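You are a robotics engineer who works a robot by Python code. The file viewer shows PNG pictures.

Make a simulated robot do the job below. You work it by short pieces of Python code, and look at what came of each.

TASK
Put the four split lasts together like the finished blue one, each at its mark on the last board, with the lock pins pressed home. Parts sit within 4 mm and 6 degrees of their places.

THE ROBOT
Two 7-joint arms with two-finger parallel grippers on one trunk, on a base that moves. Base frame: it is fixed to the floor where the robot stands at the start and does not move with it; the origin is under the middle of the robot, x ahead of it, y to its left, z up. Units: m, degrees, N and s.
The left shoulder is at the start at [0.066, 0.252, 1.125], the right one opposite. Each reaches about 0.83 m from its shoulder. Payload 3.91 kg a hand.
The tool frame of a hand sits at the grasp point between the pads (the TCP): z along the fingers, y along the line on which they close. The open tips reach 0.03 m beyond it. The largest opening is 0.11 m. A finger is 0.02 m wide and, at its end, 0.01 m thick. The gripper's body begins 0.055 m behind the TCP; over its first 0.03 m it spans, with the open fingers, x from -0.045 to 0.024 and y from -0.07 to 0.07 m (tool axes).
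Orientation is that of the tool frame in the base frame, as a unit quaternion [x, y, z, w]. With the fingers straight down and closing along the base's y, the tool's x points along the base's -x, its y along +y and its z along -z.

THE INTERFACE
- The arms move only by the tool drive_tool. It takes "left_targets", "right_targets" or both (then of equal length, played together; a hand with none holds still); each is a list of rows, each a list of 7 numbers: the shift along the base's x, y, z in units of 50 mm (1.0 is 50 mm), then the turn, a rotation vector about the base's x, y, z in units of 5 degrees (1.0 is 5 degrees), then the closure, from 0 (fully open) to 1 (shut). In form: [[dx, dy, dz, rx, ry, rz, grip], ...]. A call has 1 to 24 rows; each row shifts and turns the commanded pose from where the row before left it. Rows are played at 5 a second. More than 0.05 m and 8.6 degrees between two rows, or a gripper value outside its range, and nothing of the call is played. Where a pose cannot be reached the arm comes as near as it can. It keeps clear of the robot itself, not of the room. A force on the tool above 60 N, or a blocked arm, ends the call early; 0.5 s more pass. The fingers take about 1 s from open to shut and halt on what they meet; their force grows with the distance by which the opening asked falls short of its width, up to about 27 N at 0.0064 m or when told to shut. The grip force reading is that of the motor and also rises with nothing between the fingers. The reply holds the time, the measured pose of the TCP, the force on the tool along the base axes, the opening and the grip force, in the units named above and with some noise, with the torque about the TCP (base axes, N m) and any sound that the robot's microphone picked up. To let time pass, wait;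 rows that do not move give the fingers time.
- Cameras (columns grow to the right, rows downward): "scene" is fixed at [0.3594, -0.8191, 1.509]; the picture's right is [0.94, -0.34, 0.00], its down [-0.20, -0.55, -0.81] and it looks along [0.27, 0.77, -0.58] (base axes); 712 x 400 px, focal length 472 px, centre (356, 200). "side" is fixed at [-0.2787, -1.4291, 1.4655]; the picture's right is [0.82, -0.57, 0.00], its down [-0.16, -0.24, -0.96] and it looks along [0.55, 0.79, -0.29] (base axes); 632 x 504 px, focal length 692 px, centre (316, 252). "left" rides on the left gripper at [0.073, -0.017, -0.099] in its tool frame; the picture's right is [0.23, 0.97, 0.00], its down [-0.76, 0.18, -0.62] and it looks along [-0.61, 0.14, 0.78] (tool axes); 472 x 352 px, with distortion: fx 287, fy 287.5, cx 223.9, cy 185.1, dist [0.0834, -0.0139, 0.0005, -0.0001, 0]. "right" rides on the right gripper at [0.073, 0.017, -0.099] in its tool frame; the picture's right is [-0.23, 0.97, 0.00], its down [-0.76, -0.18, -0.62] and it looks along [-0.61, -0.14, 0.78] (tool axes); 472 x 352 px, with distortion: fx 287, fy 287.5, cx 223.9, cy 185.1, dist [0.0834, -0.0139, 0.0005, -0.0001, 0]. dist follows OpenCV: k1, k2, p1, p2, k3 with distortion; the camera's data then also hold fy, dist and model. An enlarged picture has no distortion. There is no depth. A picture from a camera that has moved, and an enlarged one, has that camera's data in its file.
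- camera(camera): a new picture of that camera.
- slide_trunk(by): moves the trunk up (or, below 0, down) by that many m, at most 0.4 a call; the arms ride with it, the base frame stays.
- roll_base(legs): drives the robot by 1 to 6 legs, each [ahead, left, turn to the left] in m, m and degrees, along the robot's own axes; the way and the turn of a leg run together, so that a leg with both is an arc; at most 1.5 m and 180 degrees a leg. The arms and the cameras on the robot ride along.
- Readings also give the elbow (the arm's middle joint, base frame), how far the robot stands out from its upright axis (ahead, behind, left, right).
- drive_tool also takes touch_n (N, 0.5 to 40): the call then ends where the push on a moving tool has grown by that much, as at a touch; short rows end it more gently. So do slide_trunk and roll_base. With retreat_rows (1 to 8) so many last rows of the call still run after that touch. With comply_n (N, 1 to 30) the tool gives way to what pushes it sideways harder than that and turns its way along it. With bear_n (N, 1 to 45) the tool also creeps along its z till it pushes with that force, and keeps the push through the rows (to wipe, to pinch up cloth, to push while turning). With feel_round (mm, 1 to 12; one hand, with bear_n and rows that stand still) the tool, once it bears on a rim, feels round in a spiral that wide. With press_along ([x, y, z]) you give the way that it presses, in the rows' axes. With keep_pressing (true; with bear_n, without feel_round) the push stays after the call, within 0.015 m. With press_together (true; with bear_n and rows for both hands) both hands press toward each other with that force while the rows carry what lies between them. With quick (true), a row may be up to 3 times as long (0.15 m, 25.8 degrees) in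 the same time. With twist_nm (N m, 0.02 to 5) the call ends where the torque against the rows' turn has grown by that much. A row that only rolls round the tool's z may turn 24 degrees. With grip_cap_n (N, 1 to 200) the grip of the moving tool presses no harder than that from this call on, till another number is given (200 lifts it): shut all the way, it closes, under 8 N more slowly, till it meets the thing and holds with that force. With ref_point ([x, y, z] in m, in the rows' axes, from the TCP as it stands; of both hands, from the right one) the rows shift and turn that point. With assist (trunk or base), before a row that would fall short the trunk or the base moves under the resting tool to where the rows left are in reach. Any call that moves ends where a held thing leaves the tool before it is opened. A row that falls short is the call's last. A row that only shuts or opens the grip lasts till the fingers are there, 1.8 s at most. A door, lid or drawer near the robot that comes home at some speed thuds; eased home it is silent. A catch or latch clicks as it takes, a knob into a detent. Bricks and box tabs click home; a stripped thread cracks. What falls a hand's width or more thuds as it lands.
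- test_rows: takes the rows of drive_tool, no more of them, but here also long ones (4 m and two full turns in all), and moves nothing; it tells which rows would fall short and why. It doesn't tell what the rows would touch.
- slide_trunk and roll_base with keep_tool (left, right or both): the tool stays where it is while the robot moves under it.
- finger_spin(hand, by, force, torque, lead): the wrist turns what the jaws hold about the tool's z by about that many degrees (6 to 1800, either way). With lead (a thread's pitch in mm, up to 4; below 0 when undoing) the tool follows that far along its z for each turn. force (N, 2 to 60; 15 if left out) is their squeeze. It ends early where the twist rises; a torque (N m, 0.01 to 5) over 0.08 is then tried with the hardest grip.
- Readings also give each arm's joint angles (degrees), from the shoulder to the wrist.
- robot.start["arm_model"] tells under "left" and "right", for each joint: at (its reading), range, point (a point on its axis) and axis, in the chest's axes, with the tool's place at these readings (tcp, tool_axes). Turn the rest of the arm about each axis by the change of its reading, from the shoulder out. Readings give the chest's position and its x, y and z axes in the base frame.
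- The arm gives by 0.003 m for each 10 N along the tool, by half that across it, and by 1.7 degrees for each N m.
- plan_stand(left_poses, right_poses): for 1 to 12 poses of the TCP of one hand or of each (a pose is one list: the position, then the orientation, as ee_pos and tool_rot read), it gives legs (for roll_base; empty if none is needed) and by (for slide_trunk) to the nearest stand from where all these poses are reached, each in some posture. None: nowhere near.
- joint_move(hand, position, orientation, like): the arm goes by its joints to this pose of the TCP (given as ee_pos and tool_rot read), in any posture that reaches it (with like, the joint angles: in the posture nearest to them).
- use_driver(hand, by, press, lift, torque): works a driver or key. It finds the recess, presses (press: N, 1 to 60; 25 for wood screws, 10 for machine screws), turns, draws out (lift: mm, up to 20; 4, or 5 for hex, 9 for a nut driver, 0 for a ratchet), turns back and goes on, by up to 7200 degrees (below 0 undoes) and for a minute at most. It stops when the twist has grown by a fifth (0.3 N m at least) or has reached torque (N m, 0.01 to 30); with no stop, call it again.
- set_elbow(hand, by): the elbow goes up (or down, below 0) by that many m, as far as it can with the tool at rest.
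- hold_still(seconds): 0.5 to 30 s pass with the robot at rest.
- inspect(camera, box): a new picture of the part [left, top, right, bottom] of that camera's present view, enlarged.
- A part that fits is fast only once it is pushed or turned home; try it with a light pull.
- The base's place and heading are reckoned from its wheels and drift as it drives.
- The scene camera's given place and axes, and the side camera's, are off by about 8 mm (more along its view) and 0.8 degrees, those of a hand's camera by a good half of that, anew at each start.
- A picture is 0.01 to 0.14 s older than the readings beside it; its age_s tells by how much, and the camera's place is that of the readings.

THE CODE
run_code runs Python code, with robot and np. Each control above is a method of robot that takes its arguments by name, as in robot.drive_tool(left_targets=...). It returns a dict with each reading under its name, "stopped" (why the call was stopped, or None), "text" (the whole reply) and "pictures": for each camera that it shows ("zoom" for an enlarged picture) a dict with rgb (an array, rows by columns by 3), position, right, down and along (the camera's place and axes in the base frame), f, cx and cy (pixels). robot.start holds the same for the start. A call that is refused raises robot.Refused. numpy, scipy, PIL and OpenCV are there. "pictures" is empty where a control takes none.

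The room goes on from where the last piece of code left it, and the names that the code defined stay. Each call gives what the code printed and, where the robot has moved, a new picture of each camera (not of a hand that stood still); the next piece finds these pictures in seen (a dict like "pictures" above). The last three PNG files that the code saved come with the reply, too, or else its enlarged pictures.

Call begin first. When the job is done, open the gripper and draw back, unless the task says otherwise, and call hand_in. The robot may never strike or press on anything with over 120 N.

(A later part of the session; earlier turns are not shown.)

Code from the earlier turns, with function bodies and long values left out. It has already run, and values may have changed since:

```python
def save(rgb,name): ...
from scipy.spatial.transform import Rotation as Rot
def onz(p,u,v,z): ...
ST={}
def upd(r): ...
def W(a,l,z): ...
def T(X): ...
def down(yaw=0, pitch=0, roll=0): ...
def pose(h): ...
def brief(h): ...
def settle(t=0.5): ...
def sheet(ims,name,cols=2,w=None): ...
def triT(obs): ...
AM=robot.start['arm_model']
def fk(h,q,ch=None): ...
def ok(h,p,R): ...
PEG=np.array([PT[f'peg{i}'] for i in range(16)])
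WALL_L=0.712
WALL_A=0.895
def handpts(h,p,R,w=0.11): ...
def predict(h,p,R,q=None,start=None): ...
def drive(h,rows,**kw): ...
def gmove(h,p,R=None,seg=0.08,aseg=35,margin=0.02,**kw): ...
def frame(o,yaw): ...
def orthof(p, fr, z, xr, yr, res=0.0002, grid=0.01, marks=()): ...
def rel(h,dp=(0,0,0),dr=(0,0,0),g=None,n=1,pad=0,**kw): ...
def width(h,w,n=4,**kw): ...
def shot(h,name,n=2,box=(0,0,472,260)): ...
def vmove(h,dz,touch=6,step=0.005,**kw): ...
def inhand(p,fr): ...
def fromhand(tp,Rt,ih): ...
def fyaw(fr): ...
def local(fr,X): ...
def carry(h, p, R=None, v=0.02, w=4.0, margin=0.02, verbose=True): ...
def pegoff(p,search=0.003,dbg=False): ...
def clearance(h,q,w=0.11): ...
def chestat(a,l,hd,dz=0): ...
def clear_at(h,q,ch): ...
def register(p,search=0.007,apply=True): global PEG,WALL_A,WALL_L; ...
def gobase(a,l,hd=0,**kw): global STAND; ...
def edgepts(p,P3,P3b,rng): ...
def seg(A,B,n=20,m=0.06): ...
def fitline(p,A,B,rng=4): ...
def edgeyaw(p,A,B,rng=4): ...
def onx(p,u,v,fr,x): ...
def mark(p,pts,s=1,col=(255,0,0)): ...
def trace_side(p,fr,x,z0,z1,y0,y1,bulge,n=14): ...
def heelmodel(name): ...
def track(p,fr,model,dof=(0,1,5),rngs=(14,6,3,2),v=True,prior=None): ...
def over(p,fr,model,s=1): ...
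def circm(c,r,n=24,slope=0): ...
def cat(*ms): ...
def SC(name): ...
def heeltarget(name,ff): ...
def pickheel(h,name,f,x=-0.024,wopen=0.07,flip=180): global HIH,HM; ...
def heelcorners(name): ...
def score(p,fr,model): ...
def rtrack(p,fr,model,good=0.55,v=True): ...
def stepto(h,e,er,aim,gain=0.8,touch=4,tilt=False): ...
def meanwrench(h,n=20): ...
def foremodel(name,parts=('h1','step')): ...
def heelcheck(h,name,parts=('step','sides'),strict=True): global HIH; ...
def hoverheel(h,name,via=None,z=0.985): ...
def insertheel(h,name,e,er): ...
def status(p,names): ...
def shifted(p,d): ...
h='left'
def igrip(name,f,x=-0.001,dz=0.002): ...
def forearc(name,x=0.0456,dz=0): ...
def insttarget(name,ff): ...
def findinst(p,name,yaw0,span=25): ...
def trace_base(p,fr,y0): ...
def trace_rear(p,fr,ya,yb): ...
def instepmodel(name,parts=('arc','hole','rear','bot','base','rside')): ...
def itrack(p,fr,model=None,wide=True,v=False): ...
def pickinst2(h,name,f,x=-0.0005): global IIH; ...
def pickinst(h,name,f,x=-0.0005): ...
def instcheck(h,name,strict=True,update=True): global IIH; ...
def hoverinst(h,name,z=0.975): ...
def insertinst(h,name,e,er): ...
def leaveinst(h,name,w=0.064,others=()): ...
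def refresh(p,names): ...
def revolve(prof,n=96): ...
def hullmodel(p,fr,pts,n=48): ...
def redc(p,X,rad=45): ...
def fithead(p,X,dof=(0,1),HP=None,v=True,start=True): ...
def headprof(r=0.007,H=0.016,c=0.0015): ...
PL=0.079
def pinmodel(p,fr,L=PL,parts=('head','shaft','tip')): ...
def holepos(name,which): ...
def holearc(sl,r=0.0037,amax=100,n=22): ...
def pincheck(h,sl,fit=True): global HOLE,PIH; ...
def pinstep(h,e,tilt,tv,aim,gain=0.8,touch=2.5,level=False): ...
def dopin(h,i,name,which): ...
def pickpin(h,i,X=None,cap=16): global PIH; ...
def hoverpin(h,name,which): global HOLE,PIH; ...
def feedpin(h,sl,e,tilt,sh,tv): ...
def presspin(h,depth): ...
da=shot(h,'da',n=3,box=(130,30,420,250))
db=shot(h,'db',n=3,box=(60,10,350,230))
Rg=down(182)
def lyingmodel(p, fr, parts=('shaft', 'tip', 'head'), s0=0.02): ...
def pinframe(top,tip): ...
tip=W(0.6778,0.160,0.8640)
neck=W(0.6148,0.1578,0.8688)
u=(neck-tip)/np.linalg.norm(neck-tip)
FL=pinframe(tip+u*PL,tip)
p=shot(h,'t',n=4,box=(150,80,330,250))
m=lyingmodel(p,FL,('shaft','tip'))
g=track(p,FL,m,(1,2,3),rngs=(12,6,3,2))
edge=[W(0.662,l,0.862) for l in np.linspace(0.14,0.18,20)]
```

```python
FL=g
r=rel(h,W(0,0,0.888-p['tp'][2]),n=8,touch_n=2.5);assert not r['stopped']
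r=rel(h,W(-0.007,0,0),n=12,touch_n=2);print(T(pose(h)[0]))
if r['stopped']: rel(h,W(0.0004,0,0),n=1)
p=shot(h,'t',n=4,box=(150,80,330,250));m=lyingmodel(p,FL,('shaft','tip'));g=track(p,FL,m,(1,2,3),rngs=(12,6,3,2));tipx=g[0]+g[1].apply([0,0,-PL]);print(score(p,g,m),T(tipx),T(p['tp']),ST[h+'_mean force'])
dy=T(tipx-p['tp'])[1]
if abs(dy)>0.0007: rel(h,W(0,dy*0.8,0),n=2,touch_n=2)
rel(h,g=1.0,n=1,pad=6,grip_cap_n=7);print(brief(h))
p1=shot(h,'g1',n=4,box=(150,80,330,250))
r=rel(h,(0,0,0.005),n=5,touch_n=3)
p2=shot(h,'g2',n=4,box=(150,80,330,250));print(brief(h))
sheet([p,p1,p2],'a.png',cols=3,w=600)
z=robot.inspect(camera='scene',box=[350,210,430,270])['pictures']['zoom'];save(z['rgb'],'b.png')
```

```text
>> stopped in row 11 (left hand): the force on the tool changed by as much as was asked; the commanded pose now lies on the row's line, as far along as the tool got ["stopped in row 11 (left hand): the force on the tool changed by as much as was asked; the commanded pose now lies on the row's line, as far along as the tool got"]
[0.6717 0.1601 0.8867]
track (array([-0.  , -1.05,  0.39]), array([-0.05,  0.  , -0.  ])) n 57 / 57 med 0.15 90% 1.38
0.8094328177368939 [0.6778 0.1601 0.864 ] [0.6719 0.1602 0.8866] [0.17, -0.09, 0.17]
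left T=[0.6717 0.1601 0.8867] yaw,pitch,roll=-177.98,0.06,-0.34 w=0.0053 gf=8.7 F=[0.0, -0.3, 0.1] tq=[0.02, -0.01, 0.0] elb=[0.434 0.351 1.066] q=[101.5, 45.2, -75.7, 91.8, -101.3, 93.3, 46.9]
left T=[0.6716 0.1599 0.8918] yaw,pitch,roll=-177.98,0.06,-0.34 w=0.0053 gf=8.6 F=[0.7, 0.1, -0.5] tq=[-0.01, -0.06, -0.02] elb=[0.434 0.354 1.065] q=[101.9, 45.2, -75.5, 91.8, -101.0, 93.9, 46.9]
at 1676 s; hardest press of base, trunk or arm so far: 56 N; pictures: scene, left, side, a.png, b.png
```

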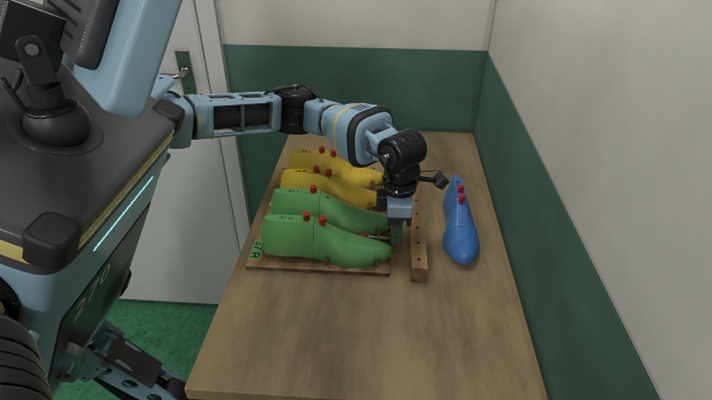

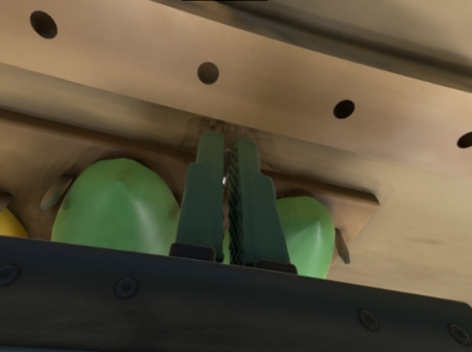

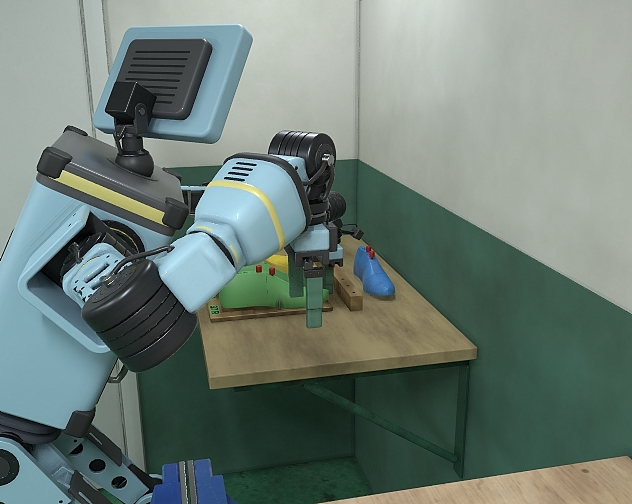

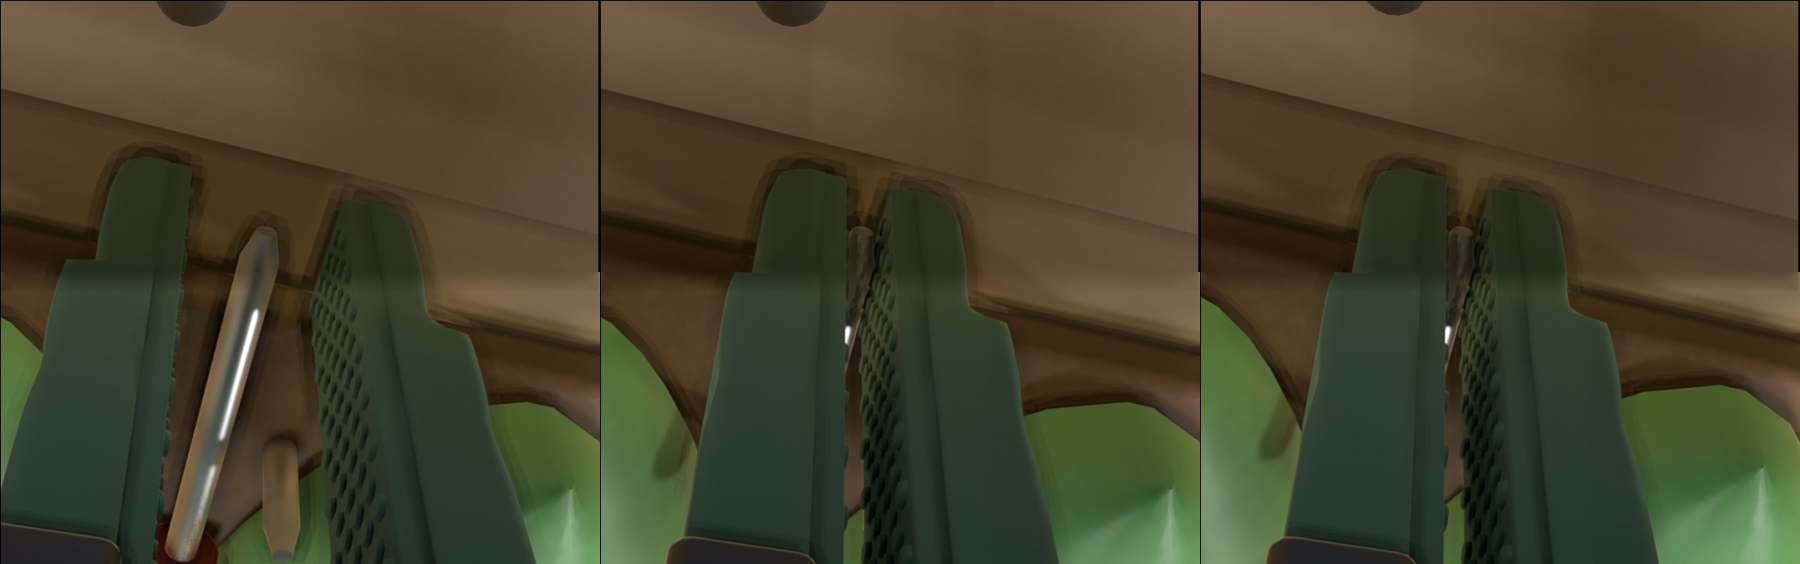

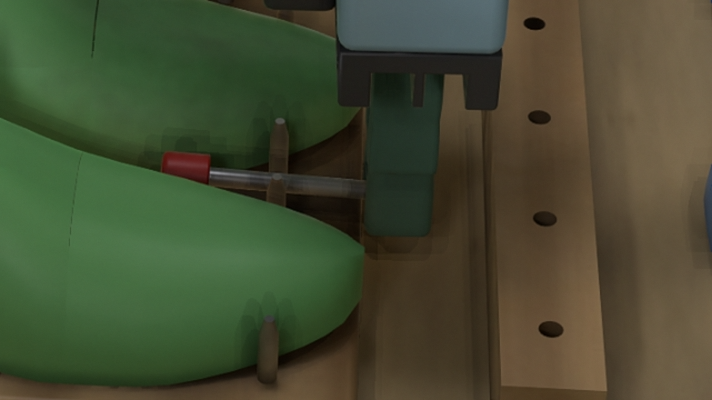

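```python
r=rel(h,W(0.004,0,0.015),n=12,touch_n=2.5);assert not r['stopped']
r=rel(h,W(0.006,0,0.022),n=14,touch_n=2.5);assert not r['stopped']
z1=robot.inspect(camera='scene',box=[350,200,430,260])['pictures']['zoom'];print(brief(h))
a_=T(pose(h)[0])[0]
carry(h,W(a_,0.03,0.929),v=0.005)
carry(h,W(a_+0.01,-0.01,0.90),v=0.005)
carry(h,W(0.775,-0.06,0.892),down(180),v=0.006,w=1)
z2=robot.inspect(camera='scene',box=[410,290,510,365])['pictures']['zoom'];sheet([z1,z2],'b.png')
```

```text
left T=[0.6817 0.1598 0.9284] yaw,pitch,roll=-178.09,0.06,-0.34 w=0.0053 gf=8.7 F=[0.4, 0.5, 0.2] tq=[0.02, 0.0, 0.01] elb=[0.44  0.35  1.082] q=[105.4, 44.0, -73.9, 89.7, -98.9, 97.8, 45.9]
left T=[0.6827 0.0315 0.928 ] yaw,pitch,roll=-177.98,0.06,-0.34 w=0.0053 gf=8.6 F=[-0.5, -0.3, 0.2] tq=[0.01, -0.03, 0.0] elb=[0.491 0.268 1.078] q=[106.4, 27.5, -75.1, 86.0, -100.8, 99.1, 58.4] err=2.1
left T=[ 0.6907 -0.0115  0.9006] yaw,pitch,roll=-177.98,0.06,-0.34 w=0.0053 gf=8.3 F=[0.5, -0.3, -0.4] tq=[0.0, -0.01, 0.01] elb=[0.502 0.229 1.066] q=[104.8, 20.8, -76.9, 80.1, -103.3, 96.4, 59.3] err=1.9
left T=[ 0.7731 -0.0594  0.8903] yaw,pitch,roll=179.93,0.25,-0.07 w=0.0053 gf=8.2 F=[-0.5, -0.4, 0.3] tq=[0.0, 0.04, 0.0] elb=[0.52  0.113 1.084] q=[108.8, -0.1, -78.2, 39.4, -104.6, 90.7, 38.5] err=2.6
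at 1699 s; hardest press of base, trunk or arm so far: 56 N; pictures: scene, left, side, b.png
```

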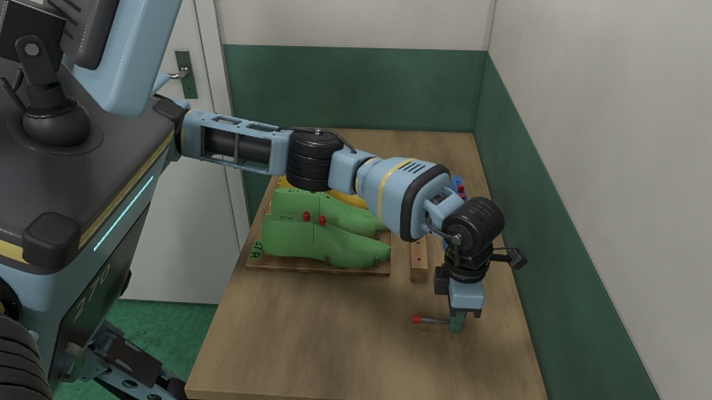

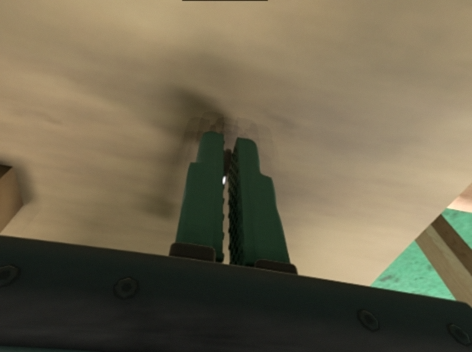

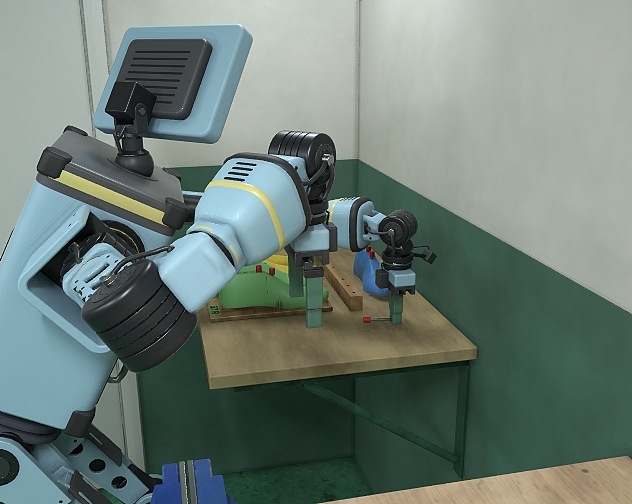

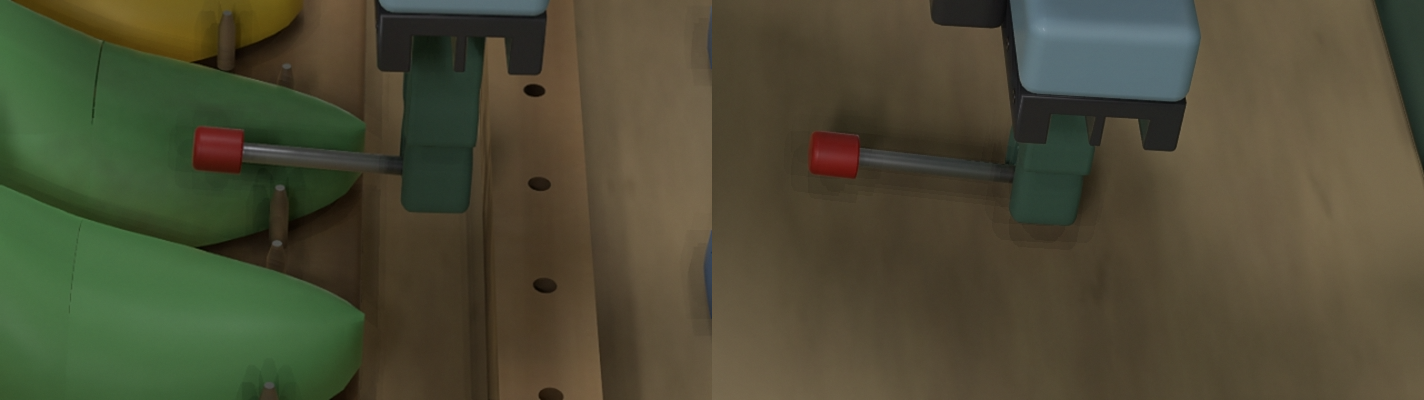

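```python
def armlow(q):
    p,R,pts=fk(h,q);P=T(pts);return {k:v.round(3).tolist() for k,v in dict(elb=P[3],wrist=P[5],w2=P[6]).items()}
for th in(45,50,55):
    R=down(180,-th);zt=R.apply([0,0,1]);xt=R.apply([1,0,0])
    tcp=W(0.708,-0.06,0.857)-zt*0.0225;low=(tcp+zt*0.0295-xt*0.01)[2];tcp[2]+=0.8505-low
    print(th,T(tcp).round(4),ok(h,tcp,R));c,q=predict(h,tcp,R);print(c,q.round(0),armlow(q),'hand min z',np.sort(handpts(h,tcp,R,0.03)[:,2])[:10].round(3))
    for yaw in(90,45,0):
        R2=down(yaw,90-th);t2=W(0.716,0.0785,0.975)-R2.apply([0,0,0.0225]);c2,q2=predict(h,t2,R2,q=q,start=(tcp,R));print('   ',yaw,ok(h,t2,R2),c2,q2.round(0),armlow(q2))
```

```text
45 [ 0.6921 -0.06    0.8784] True
(np.float64(-0.006164231157154879), 'wr2') [ 103.   23.  -93.  105. -151.   82.   89.] {'elb': [0.494, 0.24, 1.046], 'wrist': [0.558, -0.06, 1.013], 'w2': [0.597, -0.06, 0.974]} hand min z [0.85  0.85  0.864 0.864 0.886 0.886 0.91  0.91  0.934 0.934]
    90 True (np.float64(0.02472422362557218), 'wr2') [ 132.    6. -117.   65.  -92.  110.  -38.] {'elb': [0.513, 0.148, 1.2], 'wrist': [0.716, -0.072, 1.125], 'w2': [0.716, -0.033, 1.086]}
    45 True (np.float64(0.01615055836443373), 'wr2') [ 138.   21. -117.  100. -113.   92.  -57.] {'elb': [0.49, 0.237, 1.23], 'wrist': [0.61, -0.028, 1.125], 'w2': [0.637, -0.0, 1.086]}
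    0 True (np.float64(0.005080753104808086), 'wr2') [ 155.   32. -138.  117. -127.   49.  -78.] {'elb': [0.431, 0.301, 1.292], 'wrist': [0.566, 0.079, 1.125], 'w2': [0.605, 0.079, 1.086]}
50 [ 0.6908 -0.06    0.8771] True
(np.float64(-0.016145205702449775), 'wr2') [ 102.   23.  -95.  106. -157.   83.   92.] {'elb': [0.492, 0.241, 1.04], 'wrist': [0.545, -0.06, 0.999], 'w2': [0.587, -0.06, 0.964]} hand min z [0.85  0.85  0.865 0.865 0.878 0.878 0.901 0.901 0.931 0.931]
    90 True (np.float64(0.016842740019545263), 'wr2') [ 129.   10. -108.   67.  -98.  112.  -39.] {'elb': [0.514, 0.171, 1.184], 'wrist': [0.716, -0.058, 1.138], 'w2': [0.716, -0.023, 1.096]}
    45 True (np.float64(0.007627476336179592), 'wr2') [ 139.   22. -117.   99. -108.   89.  -59.] {'elb': [0.486, 0.243, 1.235], 'wrist': [0.619, -0.018, 1.138], 'w2': [0.644, 0.007, 1.096]}
    0 True (np.float64(-0.0028710689795368866), 'wr2') [ 159.   29. -142.  114. -116.   44.  -84.] {'elb': [0.427, 0.285, 1.31], 'wrist': [0.579, 0.079, 1.138], 'w2': [0.615, 0.079, 1.096]}
55 [ 0.6896 -0.06    0.8756] True
(np.float64(-0.0269969991871762), 'wr2') [ 112.   20. -109.  108. -158.   80.  105.] {'elb': [0.505, 0.23, 1.087], 'wrist': [0.534, -0.06, 0.985], 'w2': [0.579, -0.06, 0.953]} hand min z [0.85  0.85  0.867 0.867 0.87  0.87  0.89  0.89  0.927 0.927]
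    90 True (np.float64(0.007983075237592938), 'wr2') [ 136.   10. -119.   69.  -85.  102.  -38.] {'elb': [0.506, 0.172, 1.22], 'wrist': [0.716, -0.043, 1.149], 'w2': [0.716, -0.012, 1.104]}
    45 True (np.float64(-0.001799021012143756), 'wr2') [ 150.   17. -131.   97.  -94.   74.  -61.] {'elb': [0.471, 0.218, 1.287], 'wrist': [0.63, -0.008, 1.149], 'w2': [0.652, 0.015, 1.104]}
    0 True (np.float64(-0.012907000778480907), 'wr2') [ 162.   24. -147.  111. -102.   38.  -92.] {'elb': [0.424, 0.261, 1.331], 'wrist': [0.594, 0.079, 1.149], 'w2': [0.626, 0.079, 1.104]}
at 1699 s; hardest press of base, trunk or arm so far: 56 N; pictures: scene, side
```

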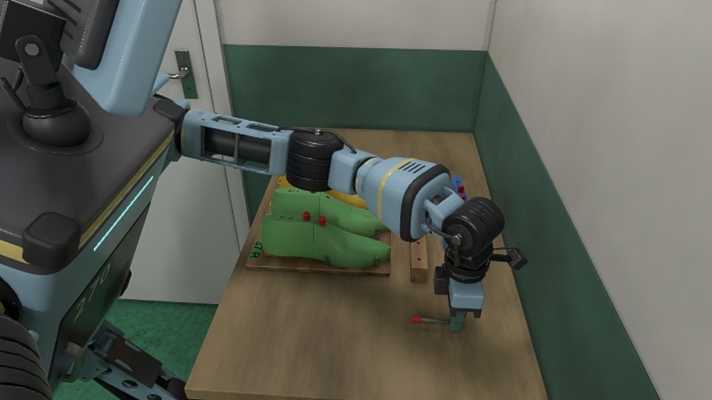

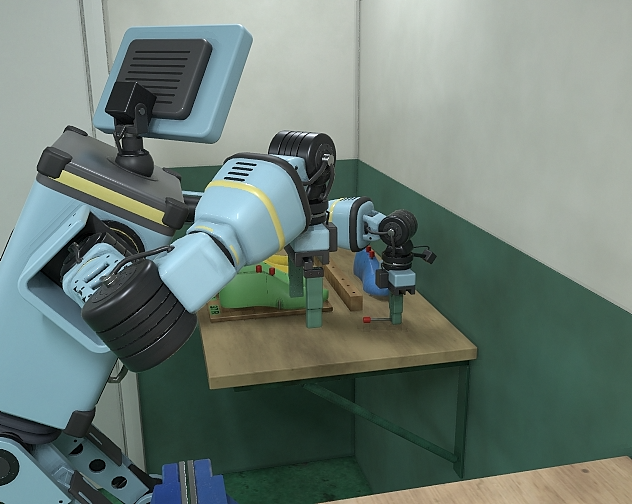

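```python
BOXES=[((0.38,0.05,0),(0.54,0.45,0.967)),((0.54,0.05,0),(0.575,0.45,0.93)),((0.575,0.05,0),(0.665,0.45,0.903)),((0.70,0.05,0),(0.732,0.46,0.89)),((0.765,0.06,0),(0.855,0.34,0.947)),((0.35,-0.205,0),(0.905,0.71,0.85))]
def boxd(c): return min(np.linalg.norm(np.maximum(np.maximum(np.array(lo)-c,c-np.array(hi)),0)) for lo,hi in BOXES)
def clearance(h,q,w=0.11):
    p,R,pts=fk(h,q);P=T(pts);out={}
    sph=[('elbow',P[3],0.07),('fore0',0.75*P[3]+0.25*P[5],0.068),('fore',(P[3]+P[5])/2,0.068),('fore2',0.2*P[3]+0.8*P[5],0.06),('wrist',P[5],0.055),('wr2',P[6],0.05),('upper',(P[1]+P[3])/2,0.06)]
    for n,c,r in sph: out[n]=min(WALL_L-(0.02 if c[0]<0.2 else 0)-c[1],WALL_A-c[0],boxd(c),np.linalg.norm(c-[0.0,0.70,1.0])-0.09)-r
    H=handpts(h,p,R,w);out['hand']=min((WALL_L-H[:,1]).min(),(WALL_A-H[:,0]).min())+0.012
    out['body']=min(boxd(c) for c in np.vstack([H[:8],H[12:]]))+0.008
    k=min(out,key=out.get);return out[k],k
print(clearance(h,ST[h+'_joint angles']),AM[h]['range'])
carry(h,W(0.772,-0.06,0.886),down(180,-4),v=0.004,w=1)
r=rel(h,(0,0,-0.009),n=14,touch_n=1.5);print(T(pose(h)[0]))
z1=robot.inspect(camera='side',box=[350,295,415,345])['pictures']['zoom']
r=drive(h,[[0,0,0,0,0,0,1-w/0.11] for w in(0.004,0.0055,0.007,0.0085,0.009,0.009,0.009,0.009)]);settle(2.0);print(ST[h+'_gripper_width'])
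z2=robot.inspect(camera='side',box=[350,295,415,345])['pictures']['zoom']
width(h,0.02,n=5);settle(2)
p=shot(h,'t',n=3,box=(150,80,330,250))
sheet([z1,z2],'b.png');save(p['rgb'],'a.png')
```

```text
(np.float64(0.029827261749303714), 'hand') [[-66.0, 170.0], [-23.0, 147.0], [-147.0, 147.0], [2.0, 144.0], [-164.0, 164.0], [-115.0, 115.0], [-172.0, 172.0]]
left T=[ 0.7744 -0.0603  0.8874] yaw,pitch,roll=179.92,-3.80,0.30 w=0.0053 gf=8.3 F=[-0.1, -0.5, -0.2] tq=[-0.03, -0.02, 0.04] elb=[0.515 0.129 1.076] q=[107.8, 3.1, -78.9, 46.9, -106.7, 88.0, 42.7] err=2.8
  >> stopped in row 13 (left hand): the force on the tool changed by as much as was asked; the commanded pose now lies on the row's line, as far along as the tool got ["stopped in row 13 (left hand): the force on the tool changed by as much as was asked; the commanded pose now lies on the row's line, as far along as the tool got"]
[ 0.7735 -0.0607  0.8804]
0.0095
width 0.0201 gf 0.1 F [0.6, -0.1, -0.1]
at 1712 s; hardest press of base, trunk or arm so far: 56 N; pictures: scene, left, side, b.png, a.png
```

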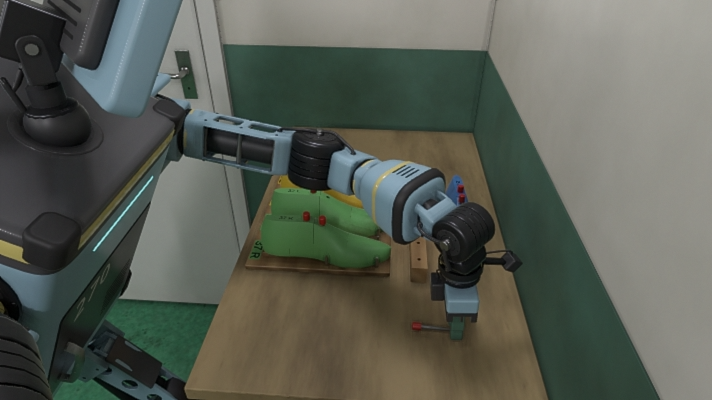

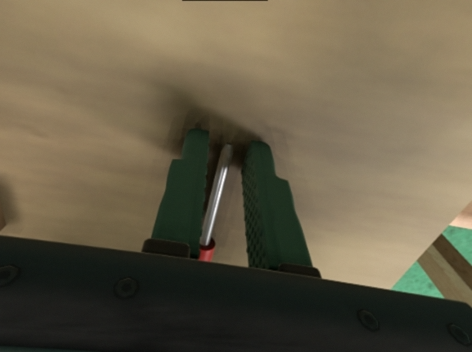

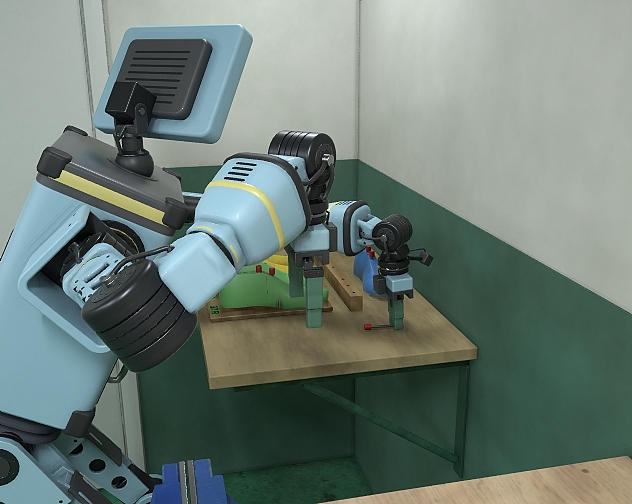

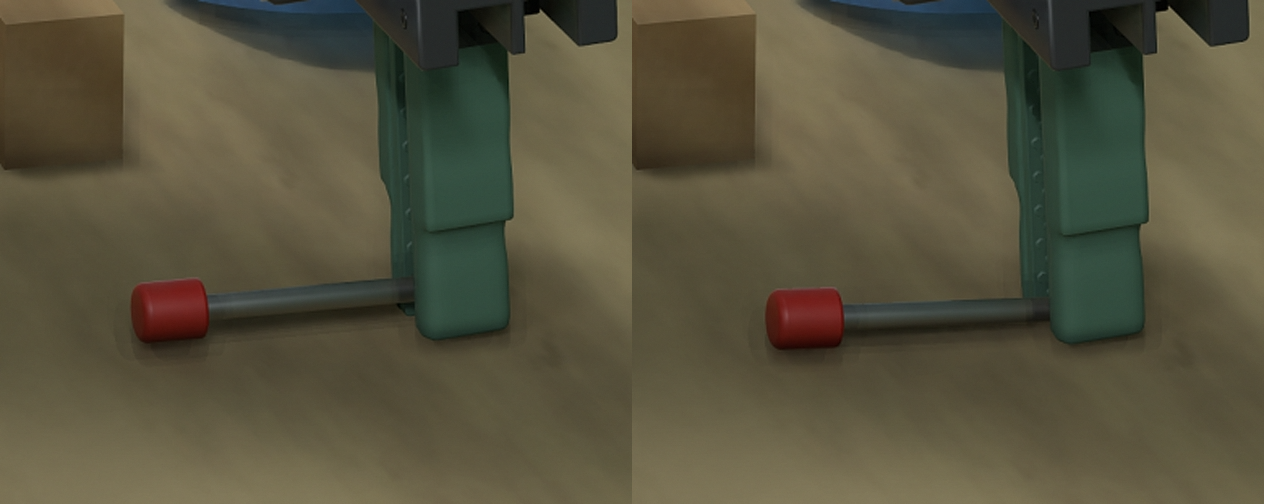

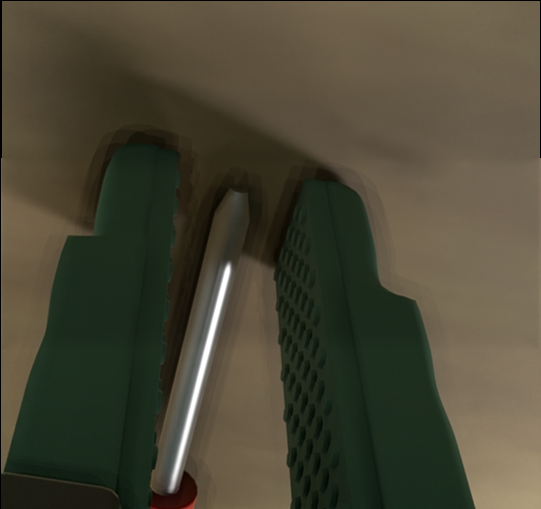

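```python
vmove(h,0.04,touch=3);width(h,0.034,grip_cap_n=200)
gmove(h,W(0.735,-0.06,0.93),down(180),step=0.02)
p=shot(h,'t',n=3,box=(130,40,330,240))
def lying(topxy,yaw):
    u=W(np.cos(np.radians(yaw)),np.sin(np.radians(yaw)),0);sl=np.arctan(0.004/0.058);u=u*np.cos(sl)-np.array([0,0,np.sin(sl)])
    top=np.r_[topxy[:2],0.857+0.015*np.sin(sl)];return pinframe(top,top+u*PL)
def fitlying(p,fr,parts=('shaft','tip','head')):
    top=fr[0].copy();d=T(-fr[1].apply([0,0,1]));yaw=np.degrees(np.arctan2(d[1],d[0]));f0=frame(top,yaw);ih=(np.zeros(3),f0[1].inv()*fr[1])
    for rn in((14,7),(4,2)):
        P,Pb=lyingmodel(p,(f0[0],f0[1]*ih[1]),parts);m=(ih[1].apply(P),ih[1].apply(Pb));f0=track(p,f0,m,rngs=rn,v=False)
    print('lying top',T(f0[0]).round(4),'yaw',round(fyaw(f0),2),'score',round(score(p,f0,m),2));return (f0[0],f0[1]*ih[1]),fyaw(f0),over(p,f0,m)
FL,yl,im=fitlying(p,lying(W(0.7025,-0.060,0),0));save(im,'a.png')
gmove(h,W(0.68,-0.06,0.95),down(180),step=0.02)
r=upd(robot.set_elbow(hand=h,by=0.12));print(r['stopped'],brief(h))
for th in(25,50): print(th,predict(h,W(0.69,-0.06,0.877),down(180,-th)))
```

```text
left T=[ 0.773  -0.0616  0.9197] yaw,pitch,roll=179.92,-3.80,0.30 w=0.0201 gf=0.1 F=[-0.4, 0.1, -0.2] tq=[-0.02, -0.01, 0.01] elb=[0.517 0.132 1.095] q=[110.6, 3.6, -77.9, 48.3, -105.4, 91.1, 43.4]
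width 0.0334 gf 0.1 F [0.3, -0.7, -0.6]
left T=[ 0.7367 -0.0598  0.9286] yaw,pitch,roll=-179.85,-0.34,-0.07 w=0.0334 gf=0.0 F=[0.4, 0.6, -0.2] tq=[-0.02, 0.04, -0.02] elb=[0.518 0.159 1.092] q=[110.0, 8.2, -76.9, 60.2, -102.7, 96.3, 50.7] err=2.2mm 0.38deg
lying top [ 0.7033 -0.0605  0.858 ] yaw -0.05 score 0.48
left T=[ 0.6774 -0.059   0.9496] yaw,pitch,roll=-179.85,-0.36,0.05 w=0.0334 gf=0.0 F=[-0.4, 0.8, 0.5] tq=[0.01, 0.02, -0.03] elb=[0.512 0.195 1.089] q=[109.3, 14.9, -75.5, 79.6, -100.4, 100.4, 63.1] err=2.8mm 0.39deg
None left T=[ 0.6779 -0.0587  0.9501] yaw,pitch,roll=-179.85,0.02,-0.11 w=0.0334 gf=0.0 F=[0.0, 0.9, 0.7] tq=[-0.01, 0.02, -0.03] elb=[0.506 0.185 1.211] q=[133.9, 12.8, -113.4, 79.2, -69.9, 74.7, 60.6]
25 ((np.float64(0.04828897693029199), 'body'), array([ 134.8938,   11.4421, -126.9866,   95.5657, -103.5647,   53.0273,   91.224 ]))
50 ((np.float64(0.0359762571213058), 'body'), array([ 134.5521,    8.1943, -133.7215,  106.836 , -141.5489,   63.0523,  125.4807]))
at 1720 s; hardest press of base, trunk or arm so far: 56 N; pictures: scene, left, side, a.png
```

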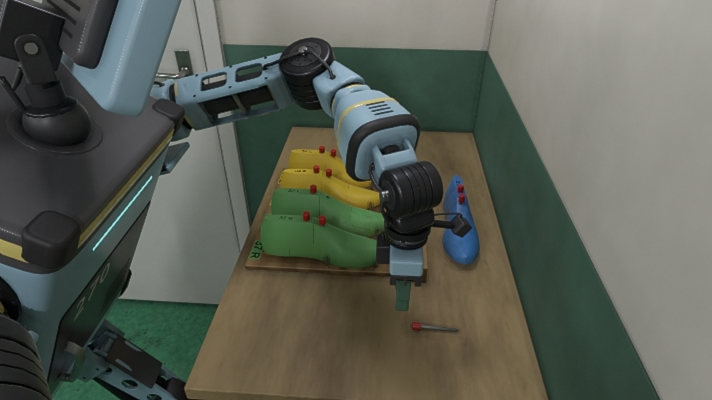

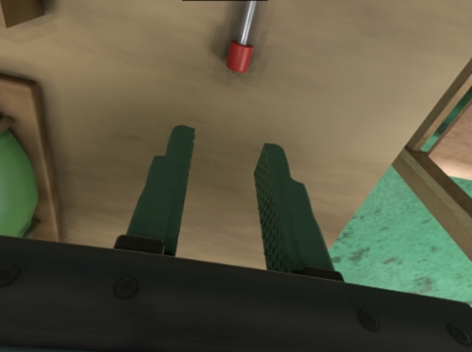

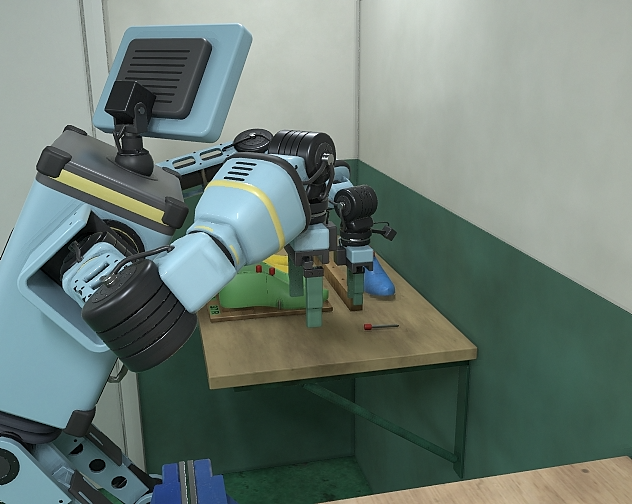

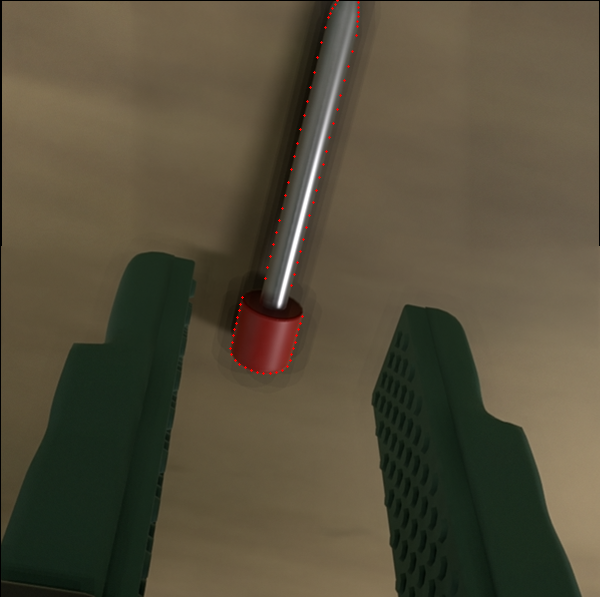

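```python
TILT=50
def headgrip(FL,yl,th=TILT,lift=0.0):
    R=down(180+yl,-th);zt=R.apply([0,0,1]);xt=R.apply([1,0,0]);hc=FL[0]+FL[1].apply([0,0,-0.008]);u=W(np.cos(np.radians(yl)),np.sin(np.radians(yl)),0)
    corner=np.r_[(hc+u*0.0013)[:2],0.85+lift];return corner-zt*0.0295+xt*0.01,R
pg,Rg=headgrip(FL,yl);print(T(pg))
gmove(h,W(0.69,-0.06,0.93),down(180,-25),aseg=13,step=0.02)
gmove(h,pg+[0,0,0.03],Rg,aseg=13,step=0.02)
print(clearance(h,ST[h+'_joint angles']))
p=shot(h,'t',n=3,box=(130,0,330,200));FL2,yl2,im=fitlying(p,FL);save(im,'a.png')
```

```text
[ 0.6964 -0.0605  0.8766]
left T=[ 0.6888 -0.0593  0.9312] yaw,pitch,roll=179.96,-24.94,-0.10 w=0.0334 gf=0.1 F=[-0.1, 0.5, 0.0] tq=[-0.03, -0.02, 0.05] elb=[0.5   0.196 1.241] q=[139.9, 13.8, -123.1, 97.5, -98.0, 57.2, 86.9] err=1.8mm 0.11deg
left T=[ 0.6971 -0.0617  0.9064] yaw,pitch,roll=-179.58,-49.85,0.52 w=0.0334 gf=0.1 F=[0.1, -0.2, 0.7] tq=[-0.01, -0.02, 0.02] elb=[0.507 0.188 1.206] q=[133.8, 12.3, -127.3, 106.8, -139.2, 65.1, 117.8] err=1.4mm 0.37deg
(np.float64(0.04980118003507279), 'body')
lying top [ 0.7011 -0.0602  0.858 ] yaw -0.69 score 0.44
at 1724 s; hardest press of base, trunk or arm so far: 56 N; pictures: scene, left, side, a.png
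```

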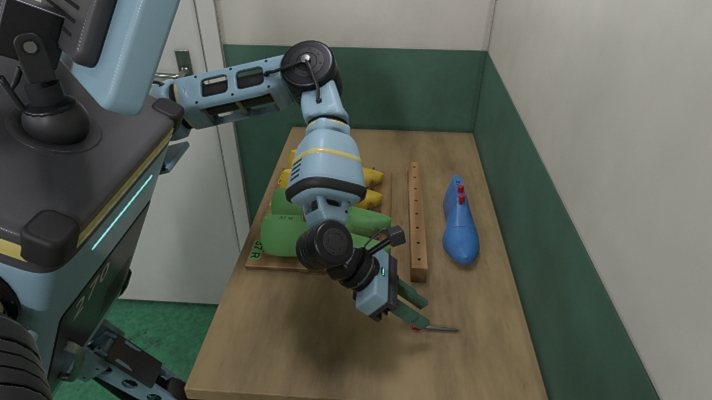

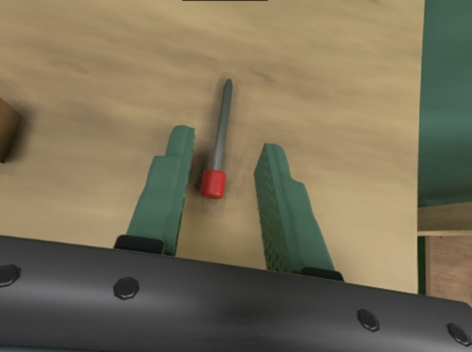

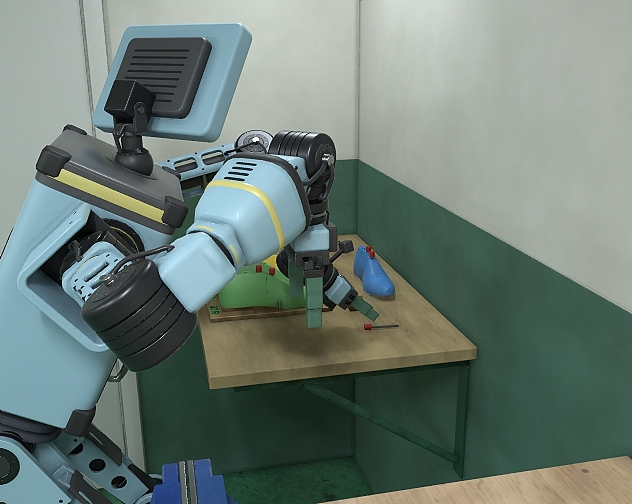

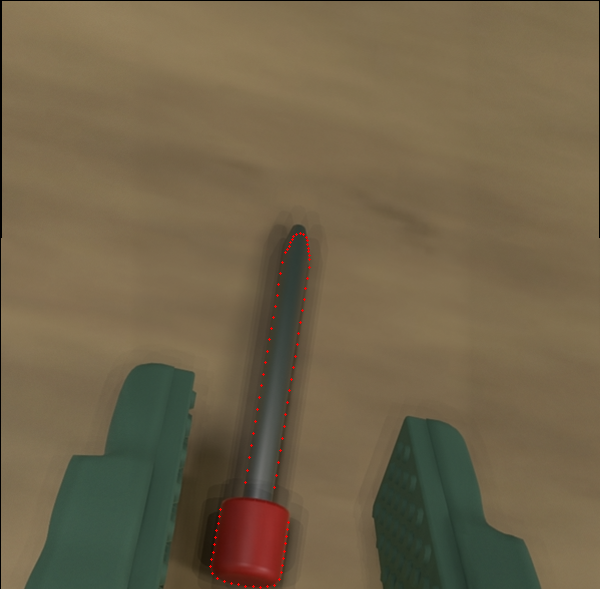

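```python
LB=(140,20,310,215)
r=vmove(h,-0.018,touch=2.5);assert not r['stopped']
p=shot(h,'t',n=4,box=LB)
for PL in(0.079,0.080,0.081,0.082):
    FL2,yl2,im=fitlying(p,lying(W(0.702,-0.0603,0),-0.3))
PL=0.080;FL,yl,im0=fitlying(p,lying(W(0.702,-0.0603,0),-0.3))
pg,Rg=headgrip(FL,yl,lift=0.004)
r=rel(h,pg-p['tp'],np.degrees((Rg*p['Rt'].inv()).as_rotvec()),n=6,touch_n=2.5);assert not r['stopped']
p=shot(h,'t',n=4,box=LB);FL,yl,im1=fitlying(p,FL);pg,Rg=headgrip(FL,yl,lift=0.004);print((T(pg-p['tp'])*1000).round(2))
r=rel(h,np.r_[(pg-p['tp'])[:2]*0.8,-0.008],n=14,touch_n=1.5)
p=shot(h,'t',n=4,box=LB);FL,yl,im2=fitlying(p,FL);pg,Rg=headgrip(FL,yl);print((T(pg-p['tp'])*1000).round(2),brief(h))
sheet([im0,im2],'a.png')
z=robot.inspect(camera='side',box=[340,295,405,345])['pictures']['zoom'];save(z['rgb'],'b.png')
```

```text
left T=[ 0.6996 -0.0618  0.8889] yaw,pitch,roll=-179.80,-49.72,0.31 w=0.0334 gf=0.1 F=[1.2, -0.1, 0.7] tq=[0.02, -0.01, 0.0] elb=[0.509 0.181 1.192] q=[131.3, 11.9, -127.8, 105.4, -141.3, 65.1, 118.4]
lying top [ 0.7016 -0.0605  0.858 ] yaw -0.14 score 0.64
lying top [ 0.7016 -0.0605  0.858 ] yaw -0.15 score 0.61
lying top [ 0.7016 -0.0605  0.858 ] yaw -0.15 score 0.68
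lying top [ 0.7016 -0.0605  0.858 ] yaw -0.13 score 0.63
lying top [ 0.7016 -0.0605  0.858 ] yaw -0.15 score 0.61
lying top [ 0.7012 -0.0606  0.858 ] yaw -0.22 score 0.62
[ 0.04  0.82 -0.74]
  >> stopped in row 9 (left hand): the force on the tool changed by as much as was asked; the commanded pose now lies on the row's line, as far along as the tool got ["stopped in row 9 (left hand): the force on the tool changed by as much as was asked; the commanded pose now lies on the row's line, as far along as the tool got"]
lying top [ 0.7026 -0.0607  0.858 ] yaw -0.23 score 0.54
[ 0.88 -0.18  0.01] left T=[ 0.6942 -0.0605  0.8769] yaw,pitch,roll=179.72,-49.76,-0.18 w=0.0334 gf=0.1 F=[0.0, -0.1, -0.7] tq=[-0.03, 0.04, 0.0] elb=[0.512 0.182 1.186] q=[131.2, 11.3, -128.9, 106.1, -142.3, 65.8, 120.0]
at 1730 s; hardest press of base, trunk or arm so far: 56 N; pictures: scene, left, side, a.png, b.png
```

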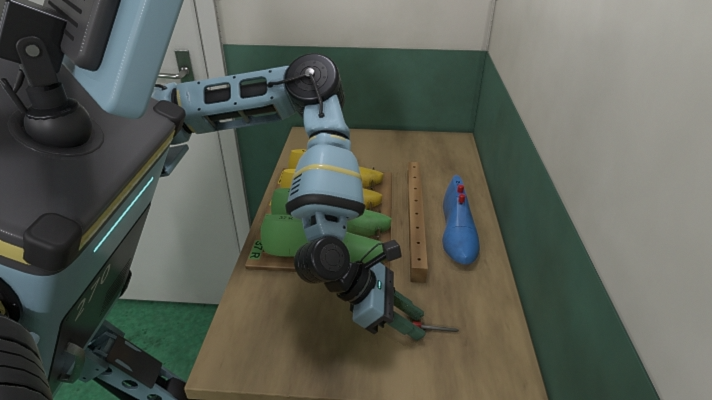

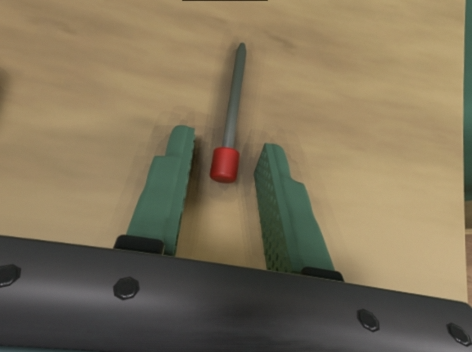

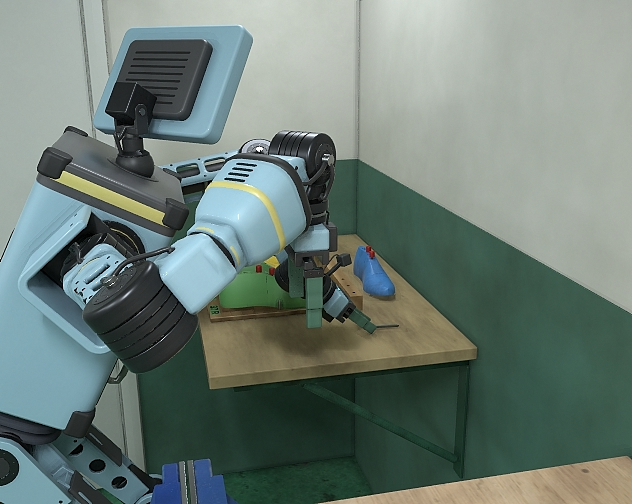

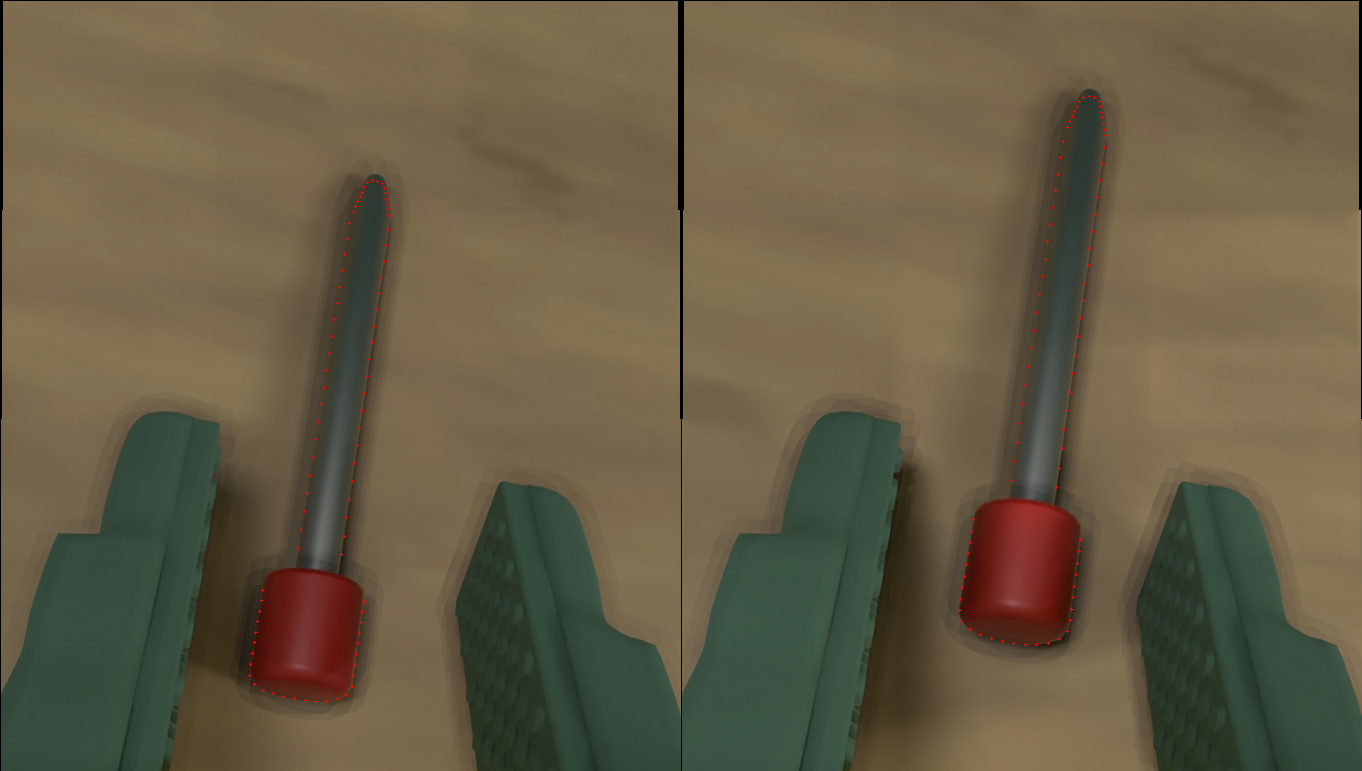

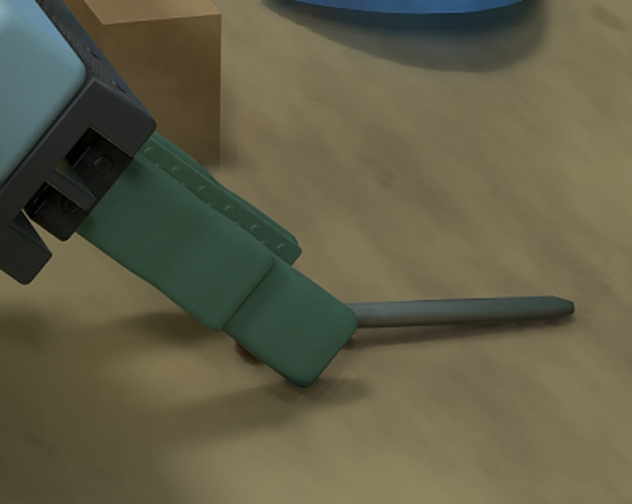

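```python
PL=0.081
rel(h,W(0.0005,0,0.0002),n=1)
rel(h,g=1.0,n=1,pad=7,grip_cap_n=7.5);print(brief(h))
p1=shot(h,'g1',n=4,box=LB);FL1,yl,im1=fitlying(p1,FL,('shaft','tip'))
FL1=lying(FL[0]+W(0,T(FL1[0]-FL[0])[1],0),yl)
r=rel(h,(0,0,0.004),n=4)
drive(h,[[0,0,s*0.005/0.05,0,0,0,1.0] for s in(1,0,-1,0,1,0,-1,0)])
p2=shot(h,'g2',n=4,box=LB);print(brief(h))
PIH=inhand(p1,FL1);f2=fromhand(p2['tp'],p2['Rt'],PIH)
sheet([over(p1,FL1,lyingmodel(p1,FL1)),over(p2,f2,lyingmodel(p2,f2))],'a.png')
z=robot.inspect(camera='side',box=[340,295,405,345])['pictures']['zoom'];save(z['rgb'],'b.png')
print(PIH[0],PIH[1].apply([0,0,-1]))
```

```text
left T=[ 0.6941 -0.0606  0.877 ] yaw,pitch,roll=179.72,-49.76,-0.18 w=0.0133 gf=7.0 F=[-0.8, 0.7, 1.1] tq=[-0.05, -0.02, -0.04] elb=[0.512 0.182 1.186] q=[131.2, 11.3, -128.9, 106.2, -142.3, 65.9, 120.0]
lying top [ 0.7028 -0.0603  0.858 ] yaw -0.3 score 0.6
left T=[ 0.693  -0.0594  0.8802] yaw,pitch,roll=179.72,-49.76,-0.18 w=0.0133 gf=7.2 F=[0.2, -0.2, -0.3] tq=[0.01, 0.02, 0.03] elb=[0.508 0.185 1.189] q=[131.3, 11.7, -128.2, 106.3, -142.0, 66.1, 119.2]
[-0.0092 -0.0002  0.018 ] [0.5916 0.0055 0.8062]
at 1738 s; hardest press of base, trunk or arm so far: 56 N; pictures: scene, left, side, a.png, b.png
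```

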